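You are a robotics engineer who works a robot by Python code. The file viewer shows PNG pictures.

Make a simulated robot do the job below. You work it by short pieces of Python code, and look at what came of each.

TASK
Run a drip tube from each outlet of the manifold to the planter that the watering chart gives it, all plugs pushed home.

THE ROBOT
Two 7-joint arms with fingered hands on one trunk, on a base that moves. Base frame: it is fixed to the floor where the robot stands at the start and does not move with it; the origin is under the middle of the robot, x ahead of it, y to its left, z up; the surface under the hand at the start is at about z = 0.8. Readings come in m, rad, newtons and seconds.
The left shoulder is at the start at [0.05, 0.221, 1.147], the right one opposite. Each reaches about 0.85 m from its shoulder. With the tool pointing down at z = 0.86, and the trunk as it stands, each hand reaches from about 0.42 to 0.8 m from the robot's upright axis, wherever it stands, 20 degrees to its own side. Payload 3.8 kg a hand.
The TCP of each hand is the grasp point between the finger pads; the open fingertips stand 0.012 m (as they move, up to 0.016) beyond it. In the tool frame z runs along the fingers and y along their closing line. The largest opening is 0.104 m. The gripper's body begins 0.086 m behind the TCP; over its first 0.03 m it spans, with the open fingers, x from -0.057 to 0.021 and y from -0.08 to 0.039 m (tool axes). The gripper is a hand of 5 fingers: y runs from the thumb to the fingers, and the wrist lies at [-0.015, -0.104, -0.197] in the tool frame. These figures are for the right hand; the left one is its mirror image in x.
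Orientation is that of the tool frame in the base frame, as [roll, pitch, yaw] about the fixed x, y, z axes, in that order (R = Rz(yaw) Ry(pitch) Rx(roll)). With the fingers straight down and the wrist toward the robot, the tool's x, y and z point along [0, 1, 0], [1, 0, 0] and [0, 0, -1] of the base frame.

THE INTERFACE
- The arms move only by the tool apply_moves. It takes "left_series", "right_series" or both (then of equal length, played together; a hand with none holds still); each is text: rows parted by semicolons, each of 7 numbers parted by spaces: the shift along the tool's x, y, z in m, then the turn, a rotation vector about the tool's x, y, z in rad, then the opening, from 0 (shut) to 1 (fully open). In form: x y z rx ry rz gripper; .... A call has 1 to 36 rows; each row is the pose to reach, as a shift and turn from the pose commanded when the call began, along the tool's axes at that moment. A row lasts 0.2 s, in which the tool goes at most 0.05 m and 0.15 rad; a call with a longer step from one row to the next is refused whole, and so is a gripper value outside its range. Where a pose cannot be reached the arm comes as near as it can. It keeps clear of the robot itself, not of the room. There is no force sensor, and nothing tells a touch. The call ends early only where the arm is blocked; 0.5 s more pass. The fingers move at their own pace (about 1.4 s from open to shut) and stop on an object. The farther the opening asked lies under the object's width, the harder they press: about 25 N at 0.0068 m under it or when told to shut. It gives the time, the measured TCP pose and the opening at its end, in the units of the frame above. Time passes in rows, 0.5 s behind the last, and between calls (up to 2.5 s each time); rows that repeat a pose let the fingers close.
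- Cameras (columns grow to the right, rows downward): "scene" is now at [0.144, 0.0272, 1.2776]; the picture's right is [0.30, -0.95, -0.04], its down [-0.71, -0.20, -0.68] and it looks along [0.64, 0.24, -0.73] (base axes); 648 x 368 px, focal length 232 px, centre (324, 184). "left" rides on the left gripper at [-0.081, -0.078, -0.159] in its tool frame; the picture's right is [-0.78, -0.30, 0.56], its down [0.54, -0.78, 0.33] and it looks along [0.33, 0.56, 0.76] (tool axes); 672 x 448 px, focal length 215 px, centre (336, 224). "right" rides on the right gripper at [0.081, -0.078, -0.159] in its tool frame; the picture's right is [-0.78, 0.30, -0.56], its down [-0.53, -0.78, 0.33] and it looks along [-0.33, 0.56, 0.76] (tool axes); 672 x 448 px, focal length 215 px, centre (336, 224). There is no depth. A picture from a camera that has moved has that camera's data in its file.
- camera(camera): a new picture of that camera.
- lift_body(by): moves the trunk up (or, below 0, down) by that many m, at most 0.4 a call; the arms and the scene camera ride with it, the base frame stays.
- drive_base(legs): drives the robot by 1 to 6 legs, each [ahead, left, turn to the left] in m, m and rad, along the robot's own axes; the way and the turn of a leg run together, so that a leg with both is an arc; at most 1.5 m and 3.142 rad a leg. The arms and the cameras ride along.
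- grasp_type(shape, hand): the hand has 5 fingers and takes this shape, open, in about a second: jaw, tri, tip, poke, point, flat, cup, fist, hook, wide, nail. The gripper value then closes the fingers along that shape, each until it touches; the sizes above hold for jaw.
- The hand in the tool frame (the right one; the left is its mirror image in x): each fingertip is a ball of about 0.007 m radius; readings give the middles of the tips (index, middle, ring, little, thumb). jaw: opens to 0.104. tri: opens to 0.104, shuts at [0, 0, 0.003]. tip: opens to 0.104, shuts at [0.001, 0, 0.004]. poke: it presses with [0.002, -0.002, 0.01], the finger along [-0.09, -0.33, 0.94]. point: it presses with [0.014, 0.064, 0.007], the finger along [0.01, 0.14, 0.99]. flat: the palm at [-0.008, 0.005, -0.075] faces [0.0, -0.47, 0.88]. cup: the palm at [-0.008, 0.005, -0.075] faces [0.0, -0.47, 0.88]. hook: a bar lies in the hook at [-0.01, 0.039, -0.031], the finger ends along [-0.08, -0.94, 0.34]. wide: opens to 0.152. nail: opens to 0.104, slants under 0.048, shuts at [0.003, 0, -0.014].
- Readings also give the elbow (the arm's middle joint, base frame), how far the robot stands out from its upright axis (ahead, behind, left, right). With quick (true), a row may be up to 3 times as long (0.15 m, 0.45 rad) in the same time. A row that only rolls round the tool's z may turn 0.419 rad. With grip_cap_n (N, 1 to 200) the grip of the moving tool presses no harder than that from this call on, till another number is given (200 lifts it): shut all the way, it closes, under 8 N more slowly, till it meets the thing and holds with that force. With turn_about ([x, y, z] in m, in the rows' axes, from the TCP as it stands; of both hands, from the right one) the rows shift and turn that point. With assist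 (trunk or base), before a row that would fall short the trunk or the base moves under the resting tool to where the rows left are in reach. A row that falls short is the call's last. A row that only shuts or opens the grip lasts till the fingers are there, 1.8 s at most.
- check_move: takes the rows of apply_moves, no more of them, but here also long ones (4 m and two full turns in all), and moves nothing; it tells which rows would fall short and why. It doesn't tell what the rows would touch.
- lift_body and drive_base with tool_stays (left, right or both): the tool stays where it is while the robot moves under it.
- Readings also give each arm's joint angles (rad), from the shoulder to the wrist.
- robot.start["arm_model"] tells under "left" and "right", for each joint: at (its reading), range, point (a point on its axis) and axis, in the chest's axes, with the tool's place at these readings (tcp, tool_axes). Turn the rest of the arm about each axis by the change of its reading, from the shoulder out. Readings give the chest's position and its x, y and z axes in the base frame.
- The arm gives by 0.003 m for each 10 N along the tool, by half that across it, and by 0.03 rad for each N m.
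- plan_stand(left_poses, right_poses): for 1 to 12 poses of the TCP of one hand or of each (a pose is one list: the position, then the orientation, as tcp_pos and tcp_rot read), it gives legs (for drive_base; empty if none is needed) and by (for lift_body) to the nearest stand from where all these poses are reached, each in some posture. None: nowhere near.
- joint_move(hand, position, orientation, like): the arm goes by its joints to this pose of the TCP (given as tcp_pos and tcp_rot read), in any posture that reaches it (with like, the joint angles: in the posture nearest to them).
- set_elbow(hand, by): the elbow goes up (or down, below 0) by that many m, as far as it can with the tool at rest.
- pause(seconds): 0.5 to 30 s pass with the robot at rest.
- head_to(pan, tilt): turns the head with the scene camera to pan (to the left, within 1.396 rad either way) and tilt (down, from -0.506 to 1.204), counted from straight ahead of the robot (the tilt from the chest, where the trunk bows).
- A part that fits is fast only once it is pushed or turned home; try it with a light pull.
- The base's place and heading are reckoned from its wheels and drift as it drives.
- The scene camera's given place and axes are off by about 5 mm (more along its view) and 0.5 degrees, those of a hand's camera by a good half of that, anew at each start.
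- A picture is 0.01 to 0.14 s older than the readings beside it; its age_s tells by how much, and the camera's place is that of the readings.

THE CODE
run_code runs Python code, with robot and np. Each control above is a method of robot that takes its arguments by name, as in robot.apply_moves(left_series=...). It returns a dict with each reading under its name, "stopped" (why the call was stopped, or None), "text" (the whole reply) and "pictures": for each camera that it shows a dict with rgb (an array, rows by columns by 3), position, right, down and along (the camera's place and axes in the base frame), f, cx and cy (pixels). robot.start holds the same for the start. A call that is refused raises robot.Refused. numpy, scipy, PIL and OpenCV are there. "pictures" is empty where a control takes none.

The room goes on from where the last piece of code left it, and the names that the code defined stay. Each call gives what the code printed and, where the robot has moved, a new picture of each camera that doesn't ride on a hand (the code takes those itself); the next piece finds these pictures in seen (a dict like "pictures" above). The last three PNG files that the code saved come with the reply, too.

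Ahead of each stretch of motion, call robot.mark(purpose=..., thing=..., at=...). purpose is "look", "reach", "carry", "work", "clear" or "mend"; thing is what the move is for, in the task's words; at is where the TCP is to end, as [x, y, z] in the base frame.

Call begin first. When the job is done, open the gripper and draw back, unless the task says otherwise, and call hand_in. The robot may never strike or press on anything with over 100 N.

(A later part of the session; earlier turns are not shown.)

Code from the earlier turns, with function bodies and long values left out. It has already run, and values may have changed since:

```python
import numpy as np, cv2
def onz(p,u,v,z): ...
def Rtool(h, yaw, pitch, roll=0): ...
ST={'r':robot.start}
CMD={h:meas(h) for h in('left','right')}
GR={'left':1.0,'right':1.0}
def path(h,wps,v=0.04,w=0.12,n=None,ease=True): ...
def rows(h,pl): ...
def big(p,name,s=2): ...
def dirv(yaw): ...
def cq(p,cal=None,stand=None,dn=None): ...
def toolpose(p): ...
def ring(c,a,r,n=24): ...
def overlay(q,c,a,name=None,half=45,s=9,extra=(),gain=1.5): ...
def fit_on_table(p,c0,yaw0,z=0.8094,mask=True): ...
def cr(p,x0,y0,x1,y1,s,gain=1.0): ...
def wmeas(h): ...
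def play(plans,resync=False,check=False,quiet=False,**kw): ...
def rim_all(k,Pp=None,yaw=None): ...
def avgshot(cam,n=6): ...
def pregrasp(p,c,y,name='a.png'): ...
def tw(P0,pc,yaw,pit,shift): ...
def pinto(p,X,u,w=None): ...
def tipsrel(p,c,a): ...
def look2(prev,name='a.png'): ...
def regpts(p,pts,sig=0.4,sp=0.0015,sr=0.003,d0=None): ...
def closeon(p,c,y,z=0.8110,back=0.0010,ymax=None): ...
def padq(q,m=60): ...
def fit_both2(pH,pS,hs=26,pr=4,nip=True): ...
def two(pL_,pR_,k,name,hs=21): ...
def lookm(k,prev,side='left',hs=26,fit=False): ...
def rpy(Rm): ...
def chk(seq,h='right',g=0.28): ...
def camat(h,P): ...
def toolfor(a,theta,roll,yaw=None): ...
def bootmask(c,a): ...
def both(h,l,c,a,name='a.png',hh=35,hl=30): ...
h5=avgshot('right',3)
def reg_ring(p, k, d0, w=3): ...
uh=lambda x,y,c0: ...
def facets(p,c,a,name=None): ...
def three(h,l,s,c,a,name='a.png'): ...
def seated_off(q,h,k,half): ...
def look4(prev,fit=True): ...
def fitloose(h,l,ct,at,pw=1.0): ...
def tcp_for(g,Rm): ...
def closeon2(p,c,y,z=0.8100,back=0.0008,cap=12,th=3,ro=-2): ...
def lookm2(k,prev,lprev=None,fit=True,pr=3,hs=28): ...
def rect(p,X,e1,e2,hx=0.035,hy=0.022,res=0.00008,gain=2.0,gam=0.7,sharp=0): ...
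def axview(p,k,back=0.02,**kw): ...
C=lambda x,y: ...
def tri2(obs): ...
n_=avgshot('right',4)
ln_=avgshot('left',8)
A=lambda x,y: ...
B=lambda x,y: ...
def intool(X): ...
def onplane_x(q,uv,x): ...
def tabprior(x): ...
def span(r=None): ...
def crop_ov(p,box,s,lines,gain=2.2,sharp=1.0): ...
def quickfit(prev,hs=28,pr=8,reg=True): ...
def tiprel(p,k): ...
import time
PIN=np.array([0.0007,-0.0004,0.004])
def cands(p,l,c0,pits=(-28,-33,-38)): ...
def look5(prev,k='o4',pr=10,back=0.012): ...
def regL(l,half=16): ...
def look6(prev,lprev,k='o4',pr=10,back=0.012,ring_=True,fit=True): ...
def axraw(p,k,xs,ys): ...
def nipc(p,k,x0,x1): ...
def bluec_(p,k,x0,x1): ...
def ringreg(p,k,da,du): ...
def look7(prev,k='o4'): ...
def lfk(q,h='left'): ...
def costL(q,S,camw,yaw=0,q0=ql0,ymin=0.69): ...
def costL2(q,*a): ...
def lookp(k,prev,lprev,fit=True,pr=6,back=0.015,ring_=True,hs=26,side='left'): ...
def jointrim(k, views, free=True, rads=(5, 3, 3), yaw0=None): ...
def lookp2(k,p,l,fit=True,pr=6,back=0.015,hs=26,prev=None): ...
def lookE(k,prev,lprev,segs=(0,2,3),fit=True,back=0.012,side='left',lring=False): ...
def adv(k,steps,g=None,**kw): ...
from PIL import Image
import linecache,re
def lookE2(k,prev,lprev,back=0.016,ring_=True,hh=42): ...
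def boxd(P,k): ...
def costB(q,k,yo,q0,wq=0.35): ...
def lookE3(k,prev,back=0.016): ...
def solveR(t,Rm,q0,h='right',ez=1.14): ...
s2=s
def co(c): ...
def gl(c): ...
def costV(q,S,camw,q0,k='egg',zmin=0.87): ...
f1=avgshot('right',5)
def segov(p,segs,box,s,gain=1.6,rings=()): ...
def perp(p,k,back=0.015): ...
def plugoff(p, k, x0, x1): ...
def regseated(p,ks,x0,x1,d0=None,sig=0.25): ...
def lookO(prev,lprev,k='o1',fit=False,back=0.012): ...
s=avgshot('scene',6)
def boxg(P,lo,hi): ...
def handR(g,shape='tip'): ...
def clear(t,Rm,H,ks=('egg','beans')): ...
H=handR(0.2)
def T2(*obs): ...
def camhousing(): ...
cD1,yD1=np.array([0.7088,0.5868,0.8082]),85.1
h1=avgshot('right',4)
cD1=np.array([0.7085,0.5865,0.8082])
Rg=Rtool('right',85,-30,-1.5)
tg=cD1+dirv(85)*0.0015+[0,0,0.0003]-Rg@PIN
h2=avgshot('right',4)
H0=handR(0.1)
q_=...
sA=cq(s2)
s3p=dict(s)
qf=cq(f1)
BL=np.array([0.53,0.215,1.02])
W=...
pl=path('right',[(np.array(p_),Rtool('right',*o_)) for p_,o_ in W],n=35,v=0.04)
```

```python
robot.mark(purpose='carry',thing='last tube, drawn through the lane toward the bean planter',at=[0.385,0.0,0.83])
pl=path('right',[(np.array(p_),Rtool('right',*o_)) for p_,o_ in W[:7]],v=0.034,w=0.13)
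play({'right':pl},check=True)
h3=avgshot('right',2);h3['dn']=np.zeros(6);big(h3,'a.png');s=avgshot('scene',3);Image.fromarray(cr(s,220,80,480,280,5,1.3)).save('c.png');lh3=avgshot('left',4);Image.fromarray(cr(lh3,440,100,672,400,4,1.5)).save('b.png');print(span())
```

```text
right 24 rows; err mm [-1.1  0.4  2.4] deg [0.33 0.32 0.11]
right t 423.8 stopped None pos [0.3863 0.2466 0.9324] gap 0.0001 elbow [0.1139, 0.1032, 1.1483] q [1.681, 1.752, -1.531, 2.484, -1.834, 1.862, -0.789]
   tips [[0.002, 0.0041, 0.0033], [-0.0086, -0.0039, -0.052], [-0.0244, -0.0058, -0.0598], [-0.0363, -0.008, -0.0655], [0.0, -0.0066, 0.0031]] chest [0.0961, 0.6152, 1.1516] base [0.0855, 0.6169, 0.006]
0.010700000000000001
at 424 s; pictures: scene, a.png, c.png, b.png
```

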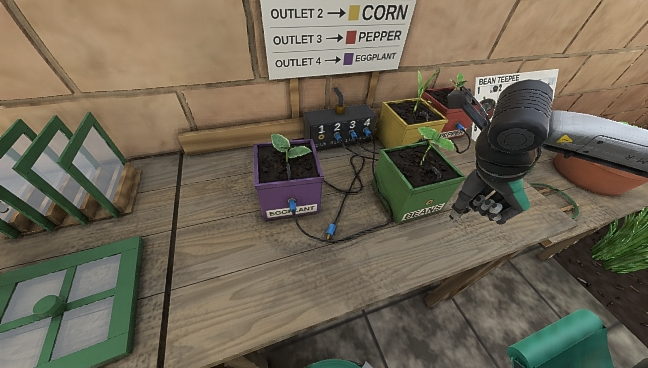

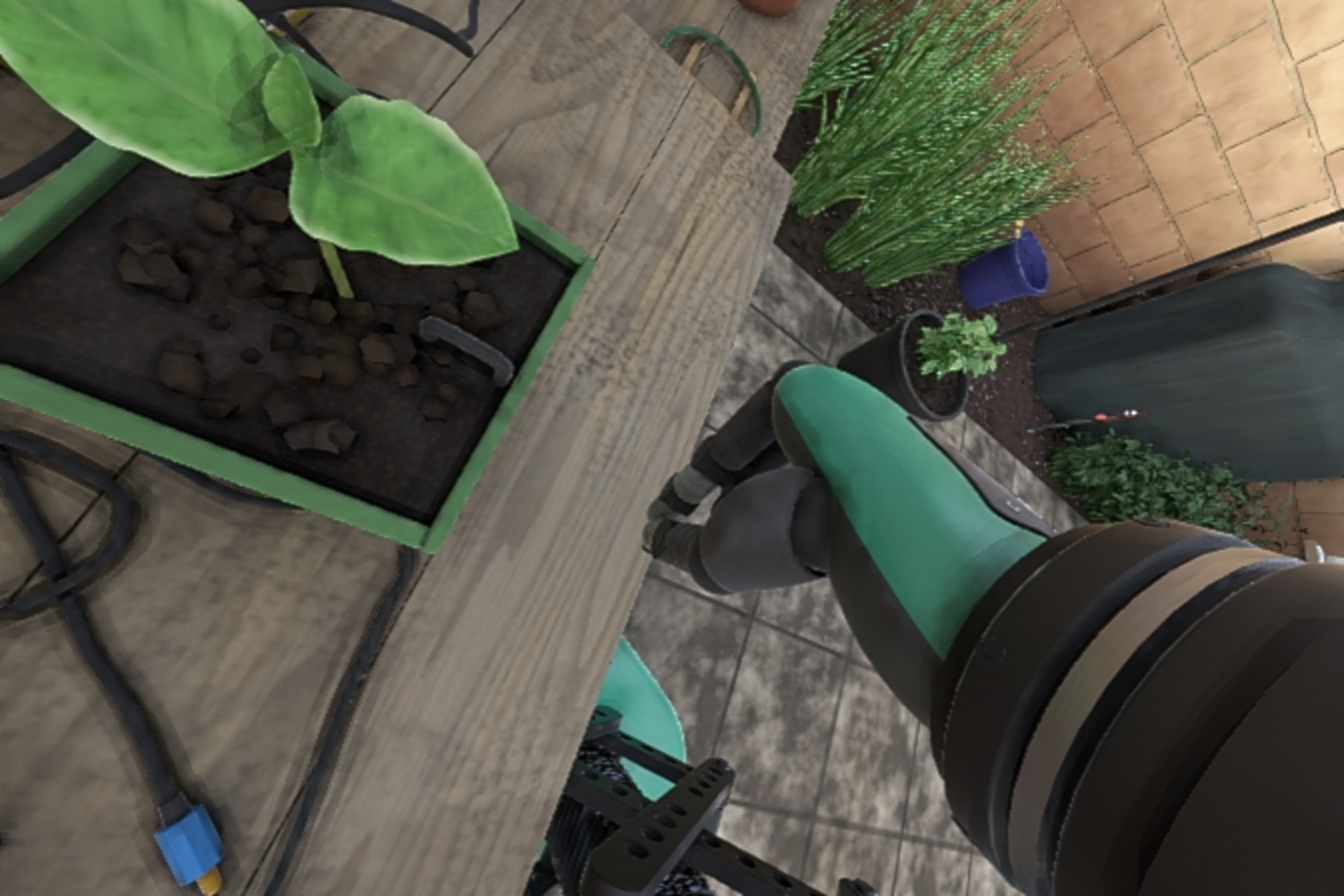

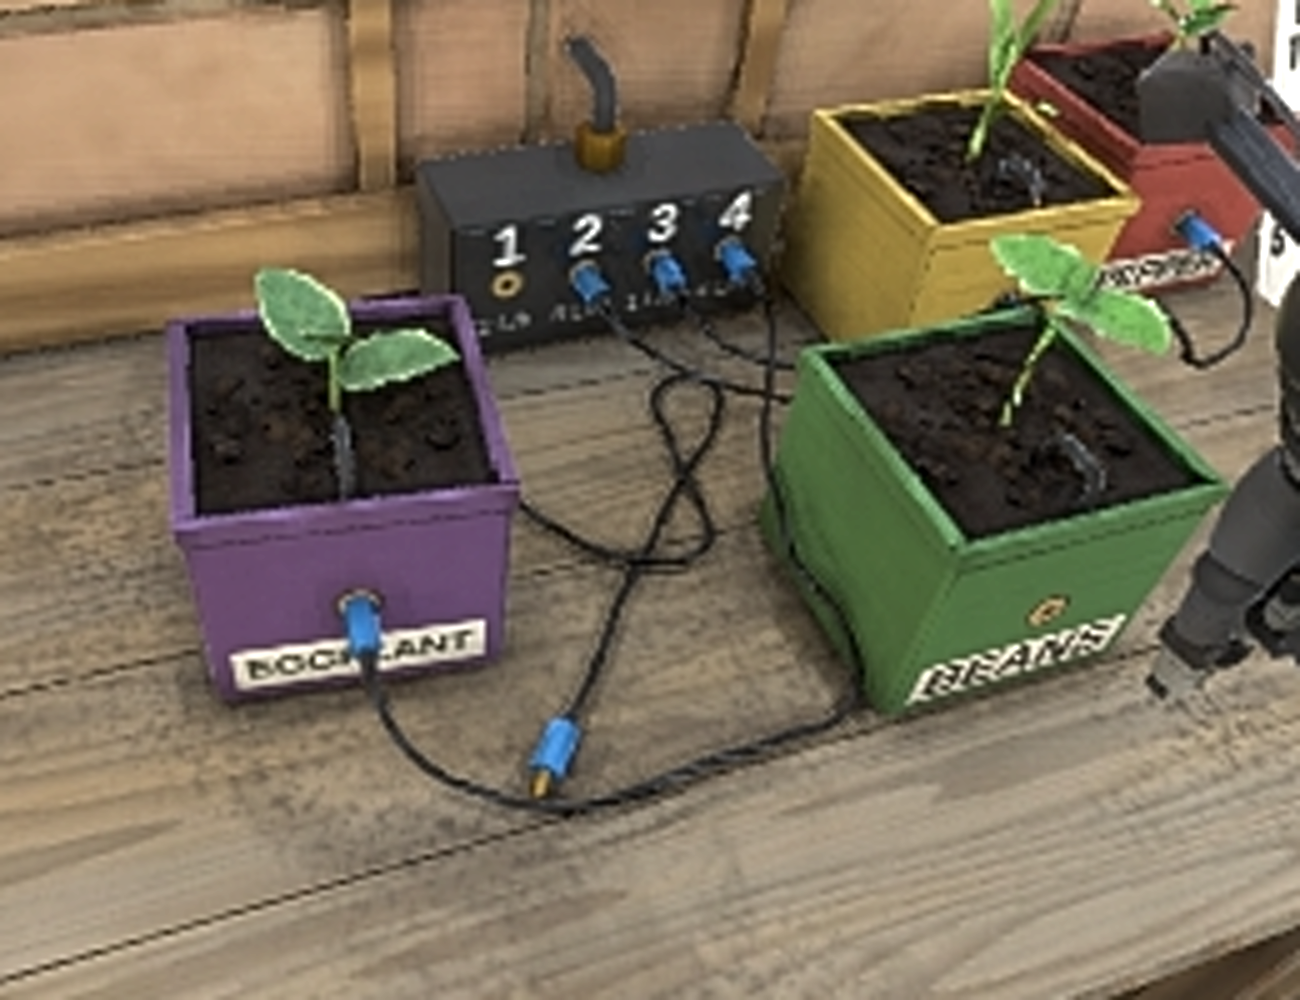

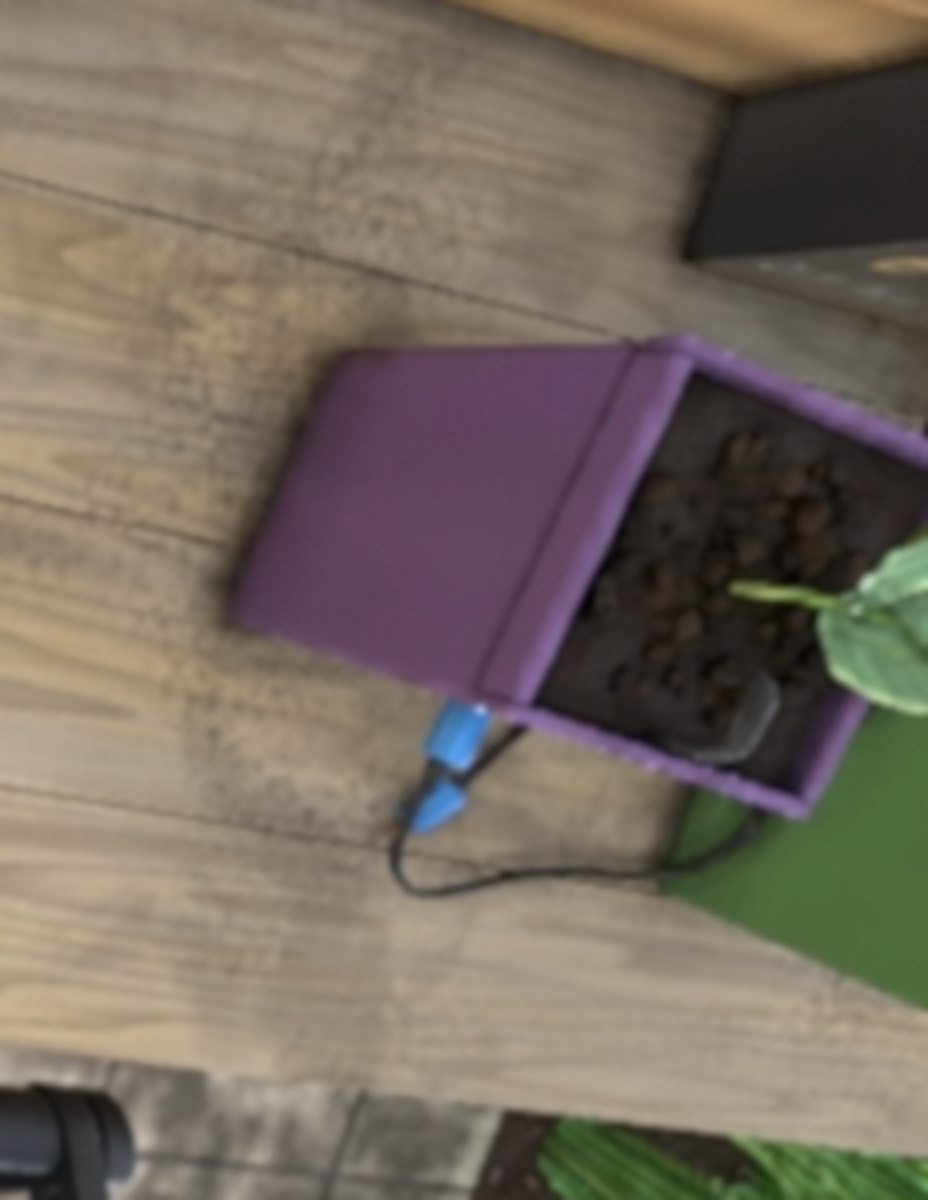

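```python
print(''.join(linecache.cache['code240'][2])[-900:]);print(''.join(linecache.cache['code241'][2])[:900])
q=cq(h3);c0=onz(q,188/2,845/2,0.8082);s['dn']=s2['dn'].copy();qs=cq(s);print(c0,onz(qs,220+556/5,80+748/5,0.8082))
cD1,yD1,_=fit_on_table(s,onz(qs,220+556/5,80+748/5,0.8082),145,z=0.8082);print(cD1,yD1,fit_on_table(h3,c0,145,z=0.8082))
print([onz(qs,220+u/5,80+v/5,0.8035)[:2].round(3).tolist() for u,v in [(580,710),(640,562),(683,477),(720,410),(690,378),(655,405),(712,535),(680,567),(560,530),(522,505)]])
H=handR(0.35)
for yw in (yD1-180,yD1):
    Rg=Rtool('right',yw,0,0);t_=cD1+[0,0,-0.004];q_,e,js=solveR(t_,Rg,np.array(ST['r']['right_joint angles']));print(yw,q_.round(2),round(e*1000,1),clear(t_,Rg,H))
```

```text
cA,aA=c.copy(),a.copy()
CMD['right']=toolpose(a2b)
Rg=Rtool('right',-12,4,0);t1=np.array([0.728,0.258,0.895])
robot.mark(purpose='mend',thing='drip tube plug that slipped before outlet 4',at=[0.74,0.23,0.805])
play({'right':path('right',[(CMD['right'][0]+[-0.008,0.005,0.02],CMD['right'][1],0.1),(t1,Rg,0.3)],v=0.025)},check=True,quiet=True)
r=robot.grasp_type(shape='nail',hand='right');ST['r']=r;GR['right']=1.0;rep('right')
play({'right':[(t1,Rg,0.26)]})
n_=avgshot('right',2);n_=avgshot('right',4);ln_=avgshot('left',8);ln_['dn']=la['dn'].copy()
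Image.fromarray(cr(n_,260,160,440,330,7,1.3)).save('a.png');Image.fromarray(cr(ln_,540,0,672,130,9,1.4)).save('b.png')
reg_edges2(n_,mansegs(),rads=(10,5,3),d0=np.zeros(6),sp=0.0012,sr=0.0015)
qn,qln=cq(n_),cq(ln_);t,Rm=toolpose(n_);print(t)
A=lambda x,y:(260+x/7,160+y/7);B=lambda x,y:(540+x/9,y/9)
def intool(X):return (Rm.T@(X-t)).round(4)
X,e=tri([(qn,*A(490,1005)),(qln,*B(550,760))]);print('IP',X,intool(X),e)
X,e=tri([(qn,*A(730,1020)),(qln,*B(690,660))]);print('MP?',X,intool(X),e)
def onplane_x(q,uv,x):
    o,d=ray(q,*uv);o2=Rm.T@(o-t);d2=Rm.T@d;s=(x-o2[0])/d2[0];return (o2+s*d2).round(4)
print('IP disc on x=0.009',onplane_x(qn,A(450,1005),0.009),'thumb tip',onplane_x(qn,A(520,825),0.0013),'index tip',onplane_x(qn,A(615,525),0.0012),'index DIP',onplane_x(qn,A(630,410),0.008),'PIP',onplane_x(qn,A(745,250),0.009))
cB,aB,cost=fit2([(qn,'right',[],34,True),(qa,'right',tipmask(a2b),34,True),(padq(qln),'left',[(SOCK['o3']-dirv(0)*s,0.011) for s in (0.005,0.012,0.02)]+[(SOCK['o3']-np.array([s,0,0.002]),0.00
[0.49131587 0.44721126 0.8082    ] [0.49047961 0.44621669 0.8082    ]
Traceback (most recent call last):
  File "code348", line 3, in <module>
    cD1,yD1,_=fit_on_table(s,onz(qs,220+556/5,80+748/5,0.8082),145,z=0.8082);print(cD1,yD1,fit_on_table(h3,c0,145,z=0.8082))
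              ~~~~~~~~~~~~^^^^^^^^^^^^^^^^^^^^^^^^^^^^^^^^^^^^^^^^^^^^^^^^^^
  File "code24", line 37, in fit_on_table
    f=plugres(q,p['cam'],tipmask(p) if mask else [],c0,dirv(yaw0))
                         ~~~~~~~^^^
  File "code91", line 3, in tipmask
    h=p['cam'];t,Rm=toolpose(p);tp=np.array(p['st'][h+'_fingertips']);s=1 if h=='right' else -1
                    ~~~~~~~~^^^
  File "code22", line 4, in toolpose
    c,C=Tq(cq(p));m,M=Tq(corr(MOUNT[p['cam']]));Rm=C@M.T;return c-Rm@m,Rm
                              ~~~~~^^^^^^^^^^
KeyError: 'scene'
at 424 s; pictures: none, as the robot has not moved
```

```python
cD1,yD1,_=fit_on_table(h3,c0,145,z=0.8082);print(cD1,yD1)
print([onz(qs,220+u/5,80+v/5,0.8035)[:2].round(3).tolist() for u,v in [(580,710),(640,562),(683,477),(720,410),(690,378),(655,405),(712,535),(680,567),(560,530),(522,505)]])
H=handR(0.35)
for yw in (yD1-180,yD1):
    Rg=Rtool('right',yw,0,0);t_=cD1+[0,0,-0.004];q_,e,js=solveR(t_,Rg,np.array(ST['r']['right_joint angles']));print(yw,q_.round(2),round(e*1000,1),clear(t_,Rg,H))
print(n_['st']['right_fingertips'],n_['st']['right_finger_gap'])
Image.fromarray(cr(n_,260,160,440,330,6,1.4)).save('a.png');Image.fromarray(cr(ln_,540,0,672,130,8,1.5)).save('b.png')
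```

```text
Traceback (most recent call last):
  File "code349", line 1, in <module>
    cD1,yD1,_=fit_on_table(h3,c0,145,z=0.8082);print(cD1,yD1)
              ~~~~~~~~~~~~^^^^^^^^^^^^^^^^^^^^
  File "code24", line 37, in fit_on_table
    f=plugres(q,p['cam'],tipmask(p) if mask else [],c0,dirv(yaw0))
  File "code24", line 22, in plugres
    hi=np.percentile(bl[(b0>0.5)&(w>0)],60);B=np.clip((bl+5)/(0.85*hi+5),0,1)
                     ~~^^^^^^^^^^^^^^^^
IndexError: boolean index did not match indexed array along axis 0; size of axis is 3740 but size of corresponding boolean axis is 4624
at 424 s; pictures: none, as the robot has not moved
```

```python
q=cq(h3);pa,pb=onz(q,176/2,812/2,0.8082),onz(q,213/2,888/2,0.8082);yD1=np.degrees(np.arctan2(*(pb-pa)[[1,0]]));cD1=pa+dirv(yD1)*0.013;print(pa,pb,cD1,yD1)
print([onz(qs,220+u/5,80+v/5,0.8035)[:2].round(3).tolist() for u,v in [(580,710),(640,562),(683,477),(720,410),(690,378),(655,405),(712,535),(680,567),(560,530),(522,505)]])
H=handR(0.35)
for yw in (yD1-180,yD1):
    Rg=Rtool('right',yw,0,0);t_=cD1+[0,0,-0.004];q_,e,js=solveR(t_,Rg,np.array(ST['r']['right_joint angles']));print(yw,q_.round(2),round(e*1000,1),clear(t_,Rg,H))
print(n_['st']['right_fingertips'],n_['st']['right_finger_gap'])
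Image.fromarray(cr(n_,260,160,440,330,6,1.4)).save('a.png');Image.fromarray(cr(ln_,540,0,672,130,8,1.5)).save('b.png')
```

```text
[0.50255615 0.43566857 0.8082    ] [0.47318651 0.46209262 0.8082    ] [0.49289191 0.44436355 0.8082    ] 138.02208358576402
[[0.51, 0.426], [0.589, 0.361], [0.642, 0.311], [0.69, 0.265], [0.723, 0.27], [0.705, 0.302], [0.596, 0.315], [0.58, 0.342], [0.623, 0.395], [0.647, 0.409]]
-41.97791641423598 [ 1.73  0.51 -2.01  1.65 -1.4   1.76  0.29] 0.0 {'egg': (-4, 16), 'beans': (108, 3), 'man': (160, 18), 'o2': (169, 18), 'wall': (220, 18)}
138.02208358576402 [ 1.78  1.25 -2.13  2.2  -2.06  0.54 -2.84] 0.0 {'egg': (8, 12), 'beans': (55, 16), 'man': (225, 12), 'o2': (191, 12), 'wall': (306, 12)}
[[0.0012, 0.0205, -0.014], [-0.0098, -0.0037, -0.0473], [-0.0248, -0.0074, -0.0542], [-0.0367, -0.0086, -0.0621], [0.0013, -0.0208, -0.0149]] 0.0271
at 424 s; pictures: a.png, b.png
```

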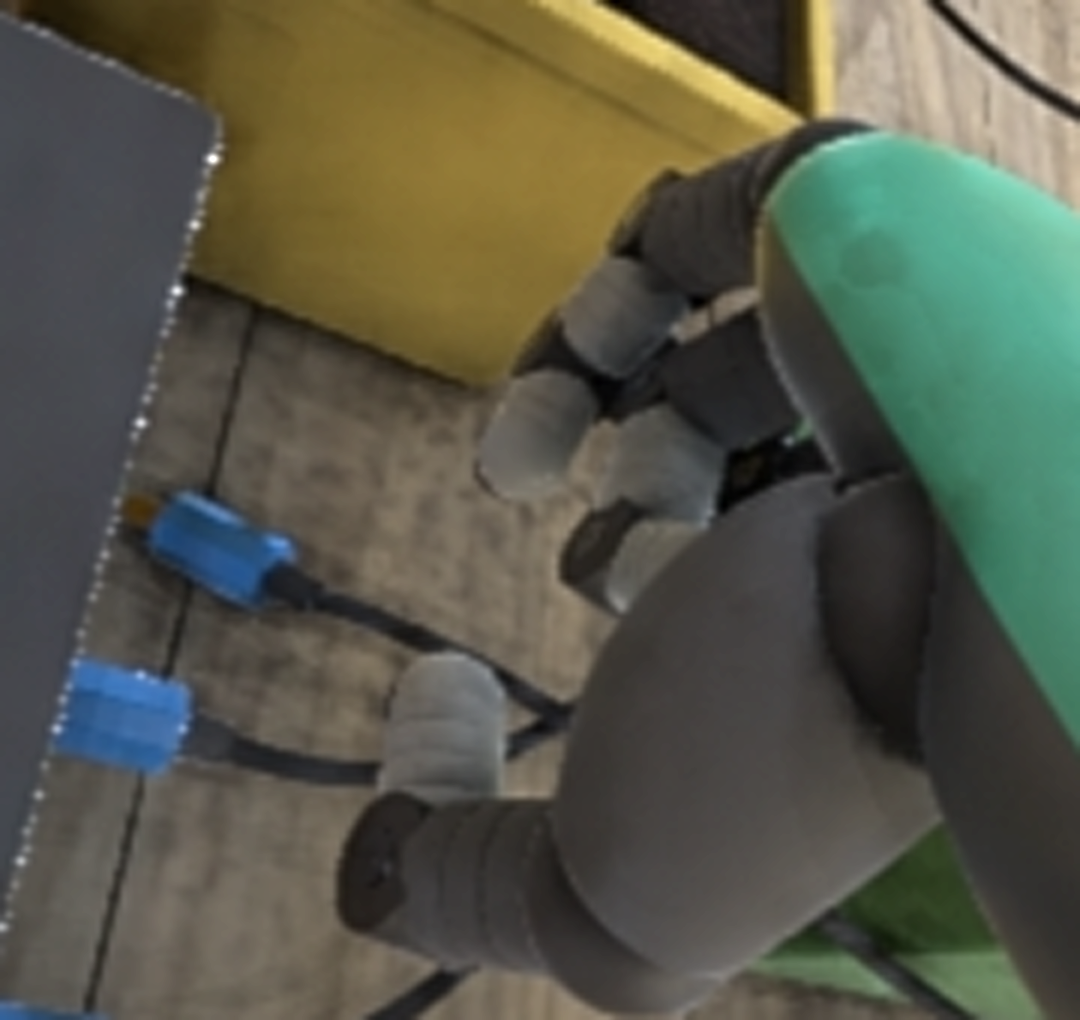

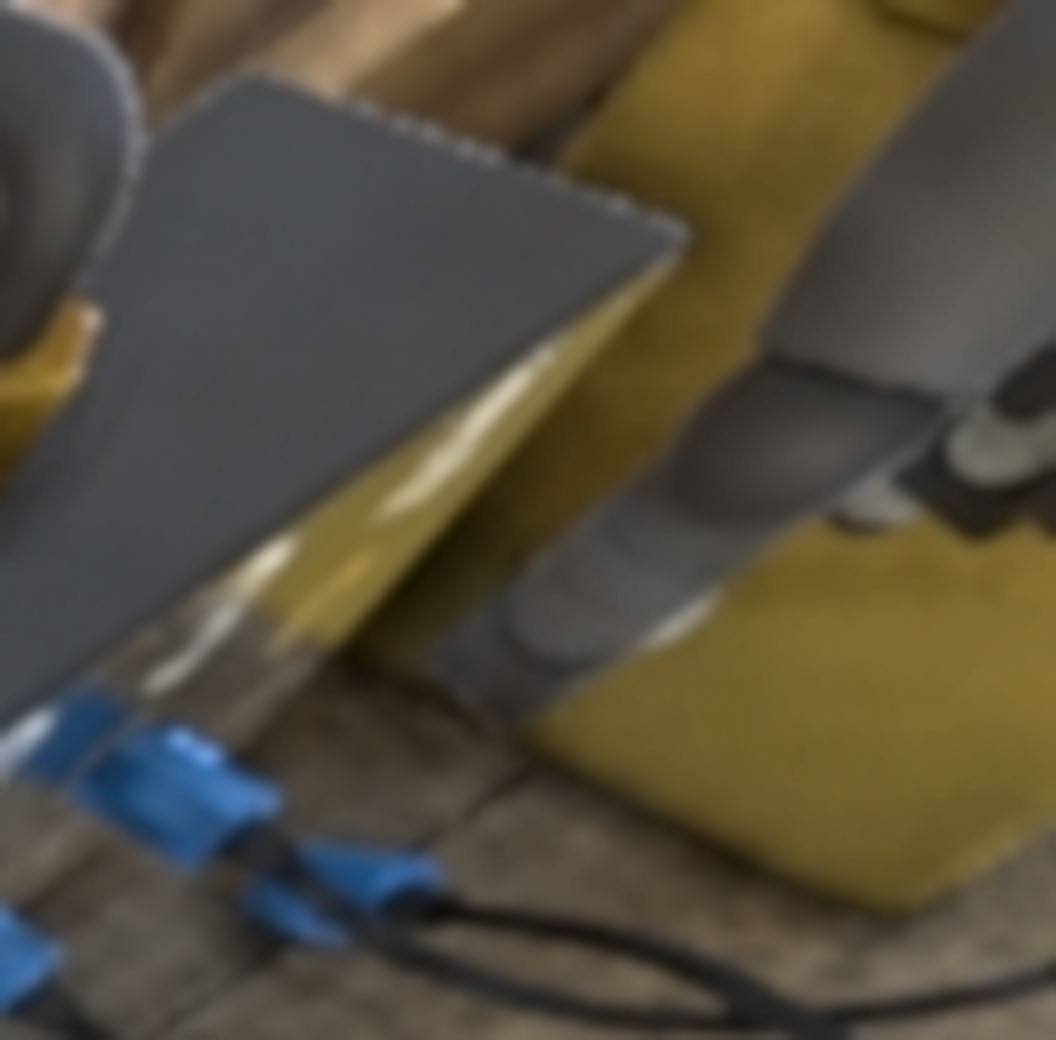

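```python
H=handR(0.24,'tri')
for pt,ro in ((3,-2),(3,3),(3,6)):
    Rg=Rtool('right',-40,pt,ro);print(pt,ro,clear(cD1+[0,0,0.003],Rg,H,ks=('egg',))['egg'])
Rg=Rtool('right',-38,3,2);pin=cD1.copy();pin[2]=0.8148
robot.mark(purpose='mend',thing='dropped plug of the last tube',at=pin.tolist())
t1=np.array([0.465,0.405,0.935]);R1=Rtool('right',-28,5,8)
pl=path('right',[(np.array([0.41,0.33,0.94]),Rtool('right',-14,3,12),0.4),(t1,R1,0.7)],v=0.04)
print([min(v[0] for v in clear(p_,R_,handR(g_)).values()) for p_,R_,g_ in pl],clear(t1,R1,handR(1,'tri')))
play({'right':pl},check=True)
r=robot.grasp_type(shape='tri',hand='right');ST['r']=r;GR['right']=1.0
h4=avgshot('right',2);h4=avgshot('right',3);h4['dn']=np.zeros(6);big(h4,'a.png');c,y=pregrasp(h4,cD1,yD1,name='b.png')
```

```text
3 -2 (1, 14)
3 3 (6, 14)
3 6 (9, 14)
[65, 60, 55, 50, 51, 58, 55] {'egg': (49, 1), 'beans': (55, 2), 'man': (284, 1), 'o2': (262, 1), 'wall': (278, 18)}
right 7 rows; err mm [-1.4 -0.2 -0.5] deg [-0.08  0.4  -0.11]
right t 425.7 stopped None pos [0.4665 0.4108 0.9345] gap 0.0649 elbow [0.3461, 0.1952, 1.1889] q [1.925, 0.848, -1.827, 2.115, -1.473, 1.936, 0.206]
   tips [[0.0, 0.04, 0.0039], [-0.0086, -0.0043, -0.0473], [-0.0237, -0.0068, -0.0548], [-0.0361, -0.0078, -0.0617], [0.0001, -0.0408, 0.0032]] chest [0.0933, 0.6153, 1.1559] base [0.0853, 0.6169, 0.006]
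tcp [0.4672 0.4055 0.9344] read [0.4682, 0.4122, 0.9344] plug [0.4908 0.446  0.8082] 137.8 5.7 rel (fwd,left) 9.8 -45.9 tool yaw -28.7 tips z [np.float64(0.9243), np.float64(0.9226), np.float64(0.9404)]
crop origin [235 263]
at 427 s; pictures: scene, a.png, b.png
```

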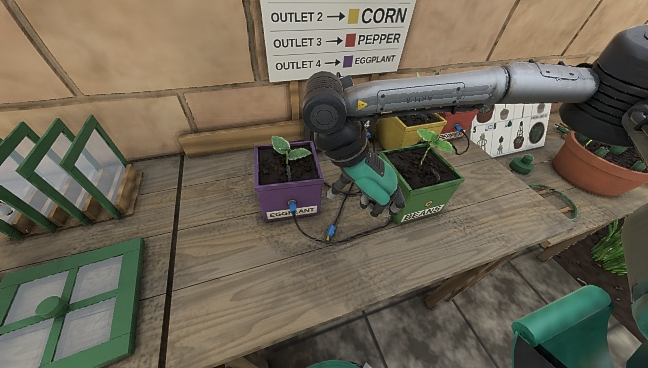

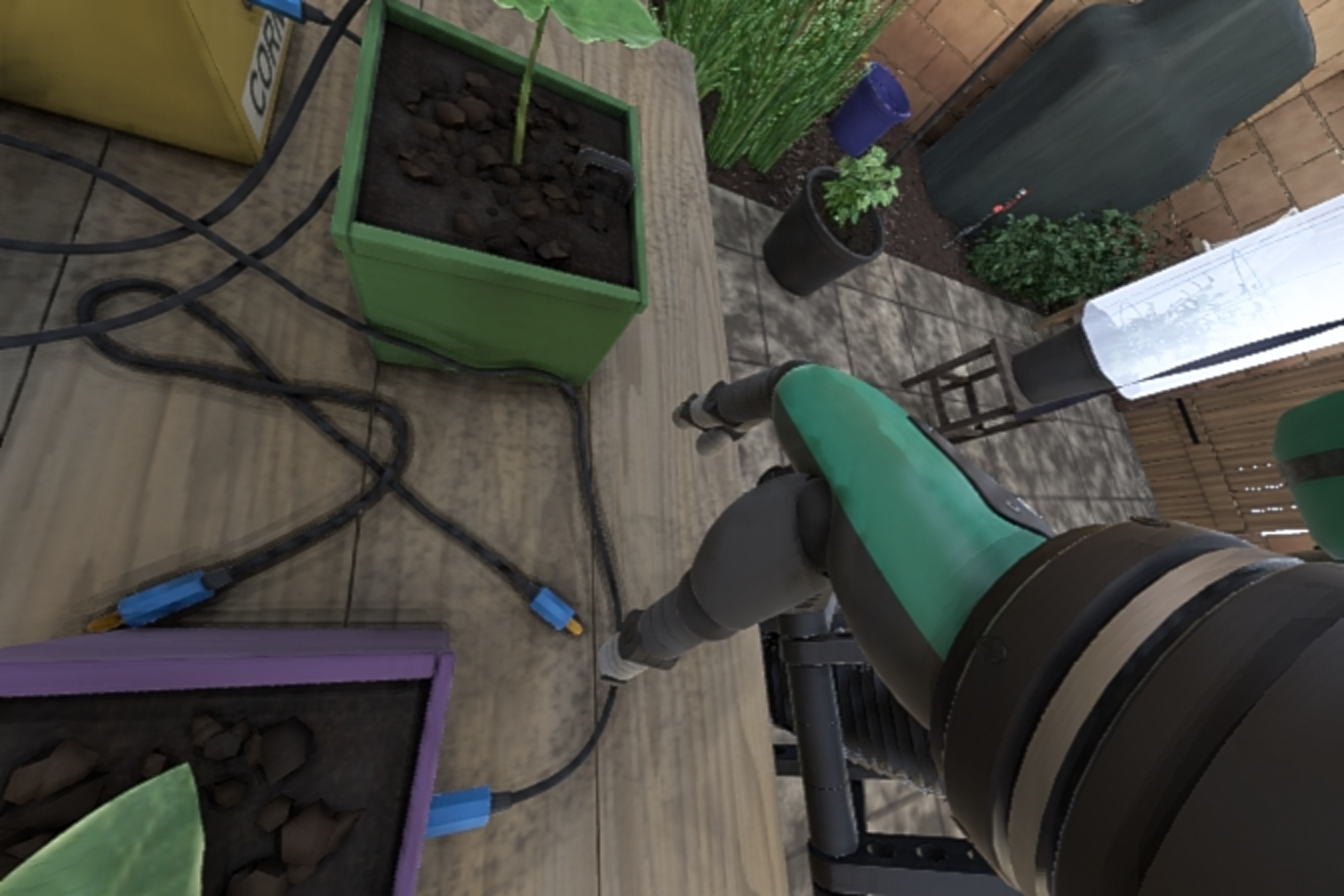

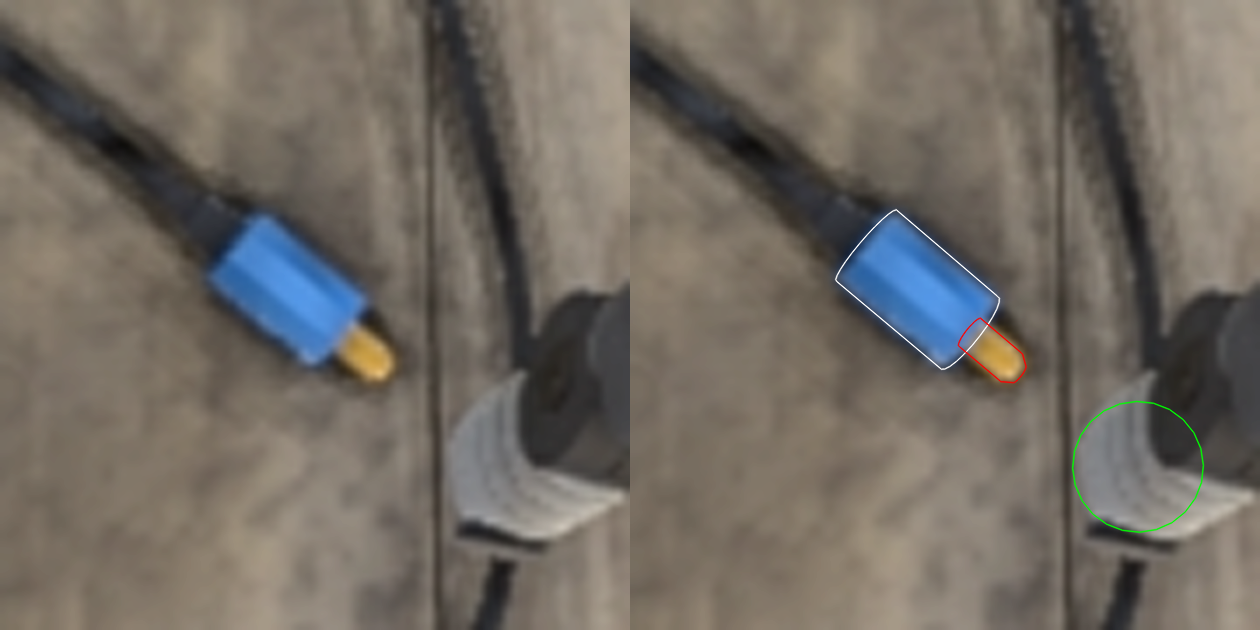

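```python
cD1,yD1=c.copy(),y;CMD['right']=toolpose(h4)
Rg=Rtool('right',-35,4,-1);pin=cD1+dirv(yD1)*0.0005;pin[2]=0.8148
pl=path('right',[(pin+[-0.012,-0.012,0.06],Rg,0.4),(pin+[-0.002,-0.002,0.018],Rg,0.25),(pin,Rg,0.24)],v=0.022)
print([clear(p_,R_,handR(g_,'tri'),ks=('egg',))['egg'] for p_,R_,g_ in pl])
play({'right':pl},check=True)
time.sleep(2.5)
h5=avgshot('right',2);h5=avgshot('right',4);h5['dn']=np.zeros(6);big(h5,'a.png');c,y=pregrasp(h5,cD1,yD1,name='b.png')
lh5=avgshot('left',6);Image.fromarray(cr(lh5,480,220,640,350,7,1.4)).save('c.png')
```

```text
[(45, 1), (43, 6), (38, 7), (32, 8), (25, 8), (19, 14), (12, 14), (11, 14)]
right 8 rows; err mm [-1.1  1.4  1.9] deg [ 0.34 -0.4  -0.12]
right t 428.7 stopped None pos [0.4923 0.4537 0.8167] gap 0.0251 elbow [0.4087, 0.2883, 1.1623] q [1.805, 0.463, -2.077, 1.731, -1.433, 1.747, 0.298]
   tips [[0.0076, 0.0196, 0.0033], [-0.009, 0.0203, 0.0036], [-0.0245, -0.0072, -0.0557], [-0.0361, -0.0078, -0.0617], [-0.0004, -0.0216, 0.003]] chest [0.0955, 0.6166, 1.1545] base [0.0854, 0.6169, 0.006]
Traceback (most recent call last):
  File "code352", line 7, in <module>
    h5=avgshot('right',2);h5=avgshot('right',4);h5['dn']=np.zeros(6);big(h5,'a.png');c,y=pregrasp(h5,cD1,yD1,name='b.png')
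                                                                                         ~~~~~~~~^^^^^^^^^^^^^^^^^^^^^^^^^
  File "code109", line 5, in pregrasp
    c,y,cost=fit_on_table(p,c,y,z=0.8082);t,Rm=toolpose(p);tp=np.array(p['st']['right_fingertips'])
             ~~~~~~~~~~~~^^^^^^^^^^^^^^^^
  File "code24", line 37, in fit_on_table
    f=plugres(q,p['cam'],tipmask(p) if mask else [],c0,dirv(yaw0))
  File "code24", line 24, in plugres
    hn=np.percentile(br[near],95);lo=np.percentile(br[near&(bl<0)],30);Nn=np.clip((br-lo-0.15*(hn-lo))/(0.7*(hn-lo)),0,1)
                                     ~~~~~~~~~~~~~^^^^^^^^^^^^^^^^^^^^
IndexError: index -1 is out of bounds for axis 0 with size 0
at 429 s; pictures: scene, a.png
```

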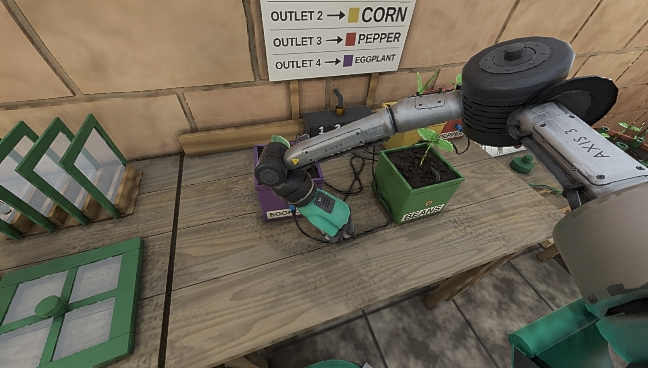

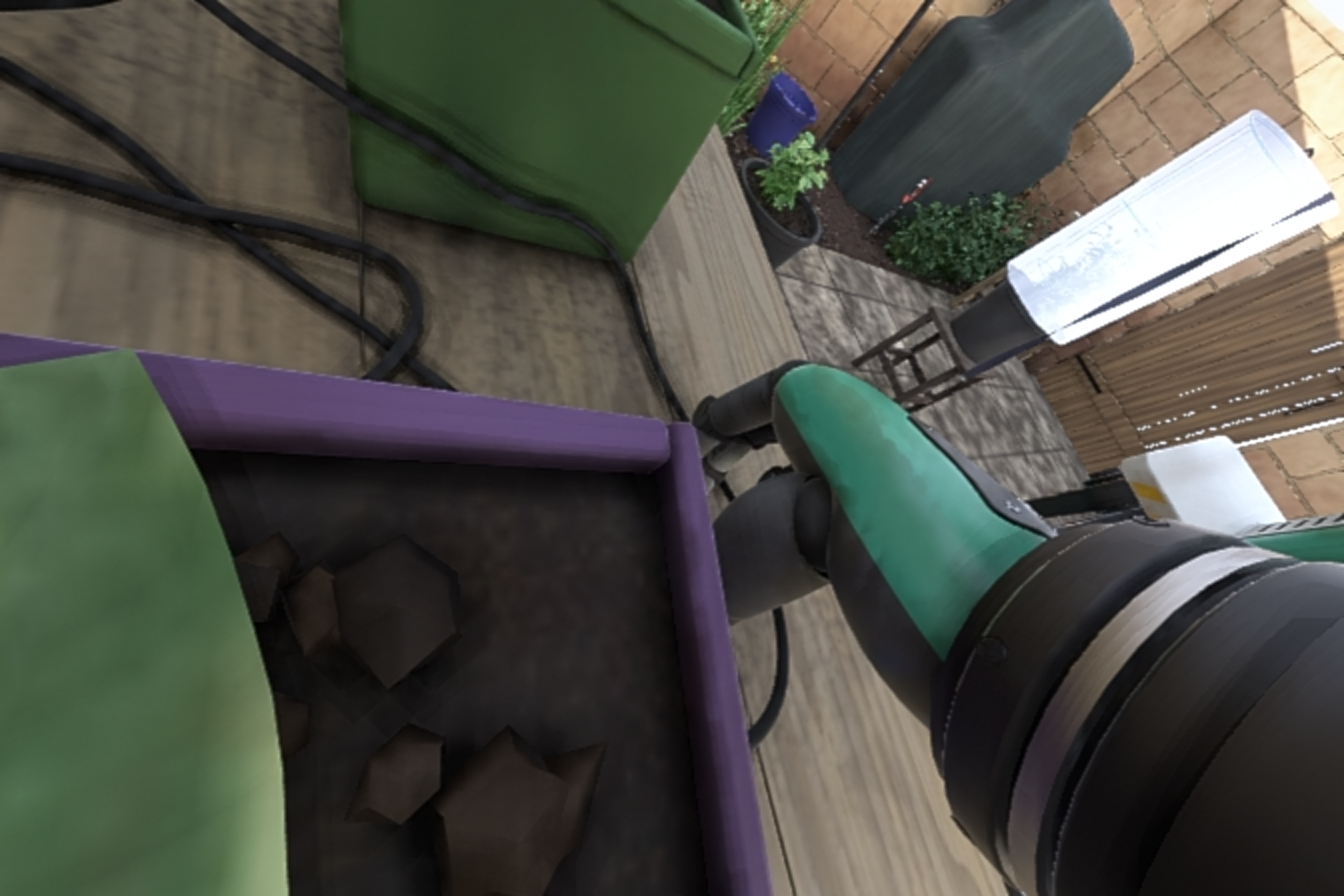

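```python
tt,RR=toolpose(h5);print(tt,wmeas('right')[0],pin,'rel',(tt-cD1)@dirv(yD1),(tt-cD1)@dirv(yD1+90))
lh5=avgshot('left',8);s=avgshot('scene',8);s['dn']=s2['dn'].copy();tp=np.array(h5['st']['right_fingertips'])
def ov2(p,c,a,half,sc):
    q=cq(p);v=q['position']-c;v/=np.linalg.norm(v);return cv2.resize(overlay(q,c,a,half=half,s=sc,gain=1.6,extra=[(ring(tt+RR@tp[i],v,0.007),(0,255,0)) for i in(0,1,4)]),(1200,600))
Image.fromarray(np.vstack([ov2(s,cD1,dirv(yD1),20,15),ov2(lh5,cD1,dirv(yD1),25,12)])).save('b.png')
```

```text
[0.49141048 0.44811625 0.81687702] [0.48930195 0.4478091  0.8167    ] [0.49044974 0.44638394 0.8148    ] rel 0.0009521541075432898 -0.0019285971699224637
at 429 s; pictures: b.png
```

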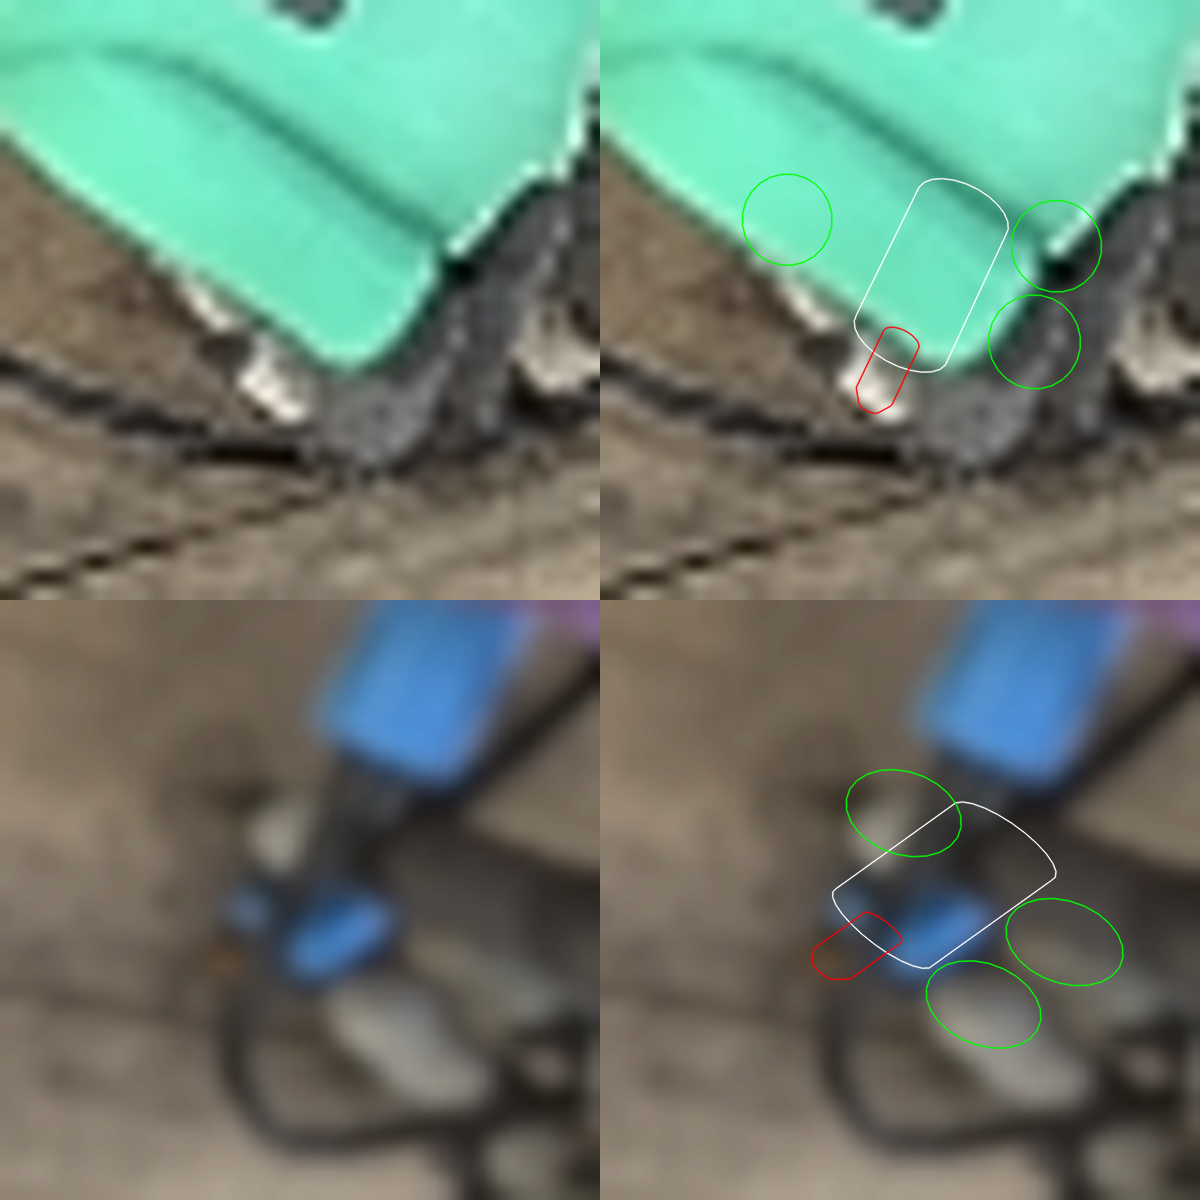

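```python
g2=closeon2(h5,cD1,-37,z=0.8100,back=0.0,cap=4,th=3.5,ro=-1.5);print('span',span())
if 0.022<span()<0.031:
    robot.mark(purpose='carry',thing='last tube, drawn out of the lane to the front of the bean planter',at=[0.39,-0.1,0.82])
    t,Rm=CMD['right']
    pl=path('right',[(t+[-0.006,0.003,0.009],Rtool('right',-34,3,0)),(np.array([0.445,0.44,0.823]),Rtool('right',-12,3,3)),(np.array([0.405,0.385,0.823]),Rtool('right',8,2,6))],v=0.022)
    play({'right':pl},check=True)
    h6=avgshot('right',2);h6=avgshot('right',2);h6['dn']=np.zeros(6);big(h6,'a.png');Image.fromarray(cr(h6,280,220,370,300,10,1.4)).save('b.png');print('span',span())
```

```text
right 4 rows; err mm [-2.6  0.5  2.1] deg [0.55 0.1  0.07]
right t 430.1 stopped None pos [0.4912 0.4524 0.8121] gap 0.0163 elbow [0.411, 0.2879, 1.154] q [1.785, 0.459, -2.075, 1.698, -1.415, 1.749, 0.295]
   tips [[0.0089, 0.0142, 0.0043], [-0.0089, 0.0132, 0.0029], [-0.0256, -0.0054, -0.0619], [-0.0368, -0.0071, -0.0676], [0.0015, -0.013, 0.0022]] chest [0.0954, 0.6168, 1.1544] base [0.0855, 0.6169, 0.006]
span 0.027200000000000002
right 9 rows; err mm [0.9 1.8 0.2] deg [ 0.1   0.05 -0.13]
right t 432.3 stopped None pos [0.4087 0.3929 0.8232] gap 0.0128 elbow [0.336, 0.1836, 1.1833] q [2.019, 0.888, -2.306, 2.429, -1.948, 1.635, -0.131]
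   tips [[0.0092, 0.0129, 0.004], [-0.0092, 0.0094, 0.0024], [-0.0256, -0.0054, -0.0619], [-0.0368, -0.0071, -0.0676], [0.0048, -0.0135, 0.0025]] chest [0.0975, 0.6154, 1.1492] base [0.0855, 0.6169, 0.008]
span 0.0264
at 432 s; pictures: scene, a.png, b.png
```

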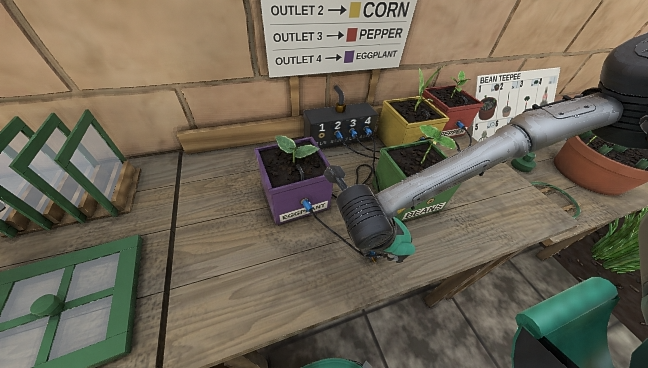

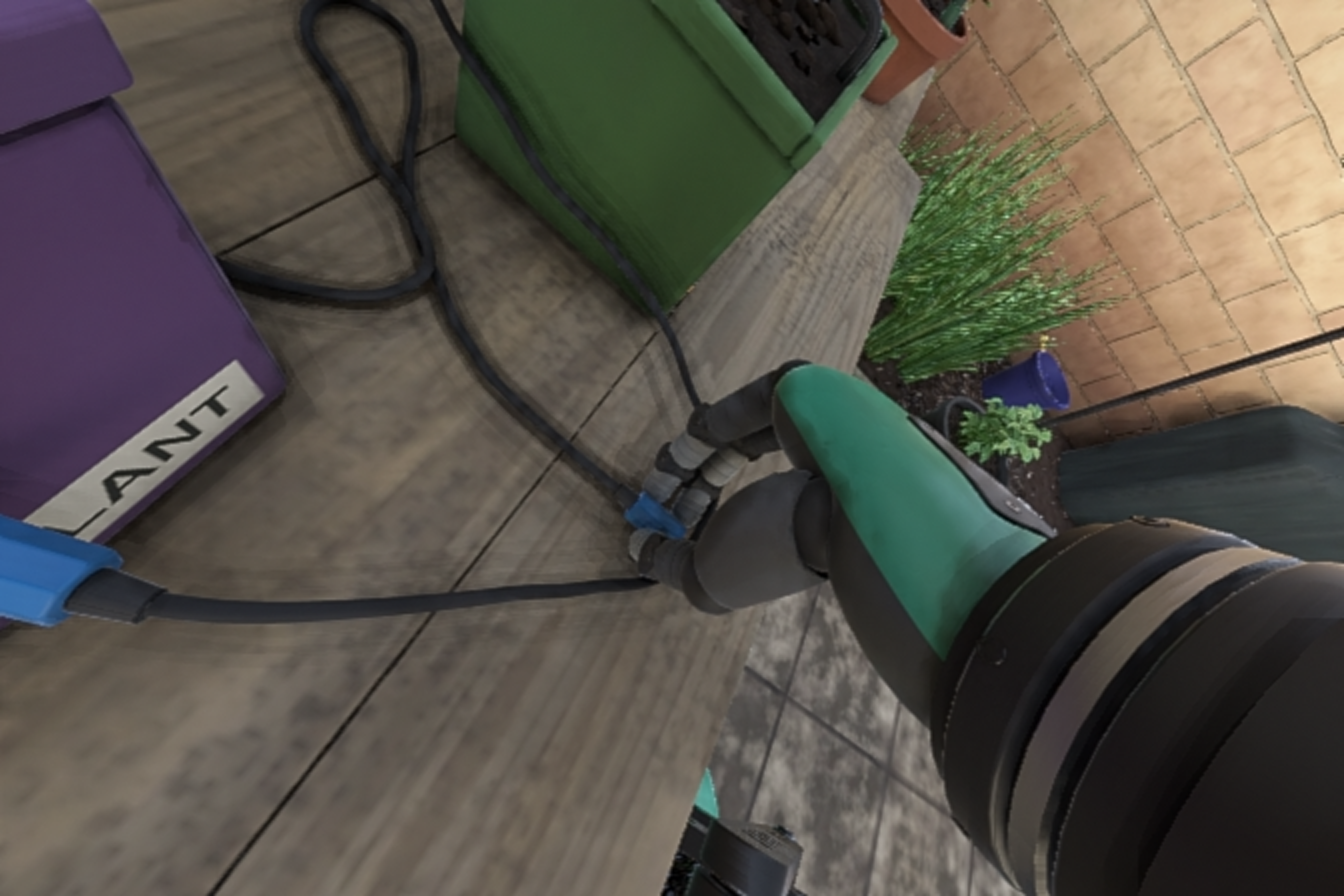

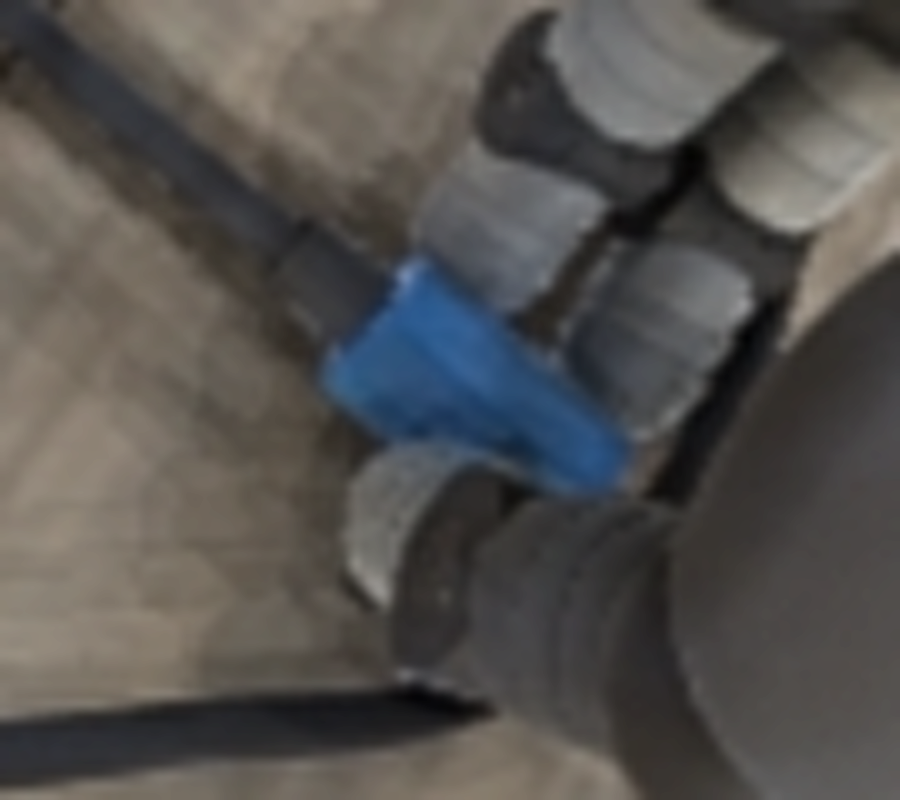

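```python
time.sleep(2)
s=avgshot('scene',8);s['dn']=s2['dn'].copy();lh6=avgshot('left',8);lh6['dn']=np.zeros(6);h6=avgshot('right',3);h6['dn']=np.zeros(6)
S_,c_=rim_all('egg')
Image.fromarray(segov(s,S_[:4],(230,100,450,270),6,gain=1.3)).save('a.png');Image.fromarray(segov(lh6,S_[:4],(470,160,672,390),5,gain=1.5)).save('b.png');Image.fromarray(cr(h6,280,220,370,300,10,1.4)).save('c.png')
```

```text
at 432 s; pictures: a.png, b.png, c.png
```

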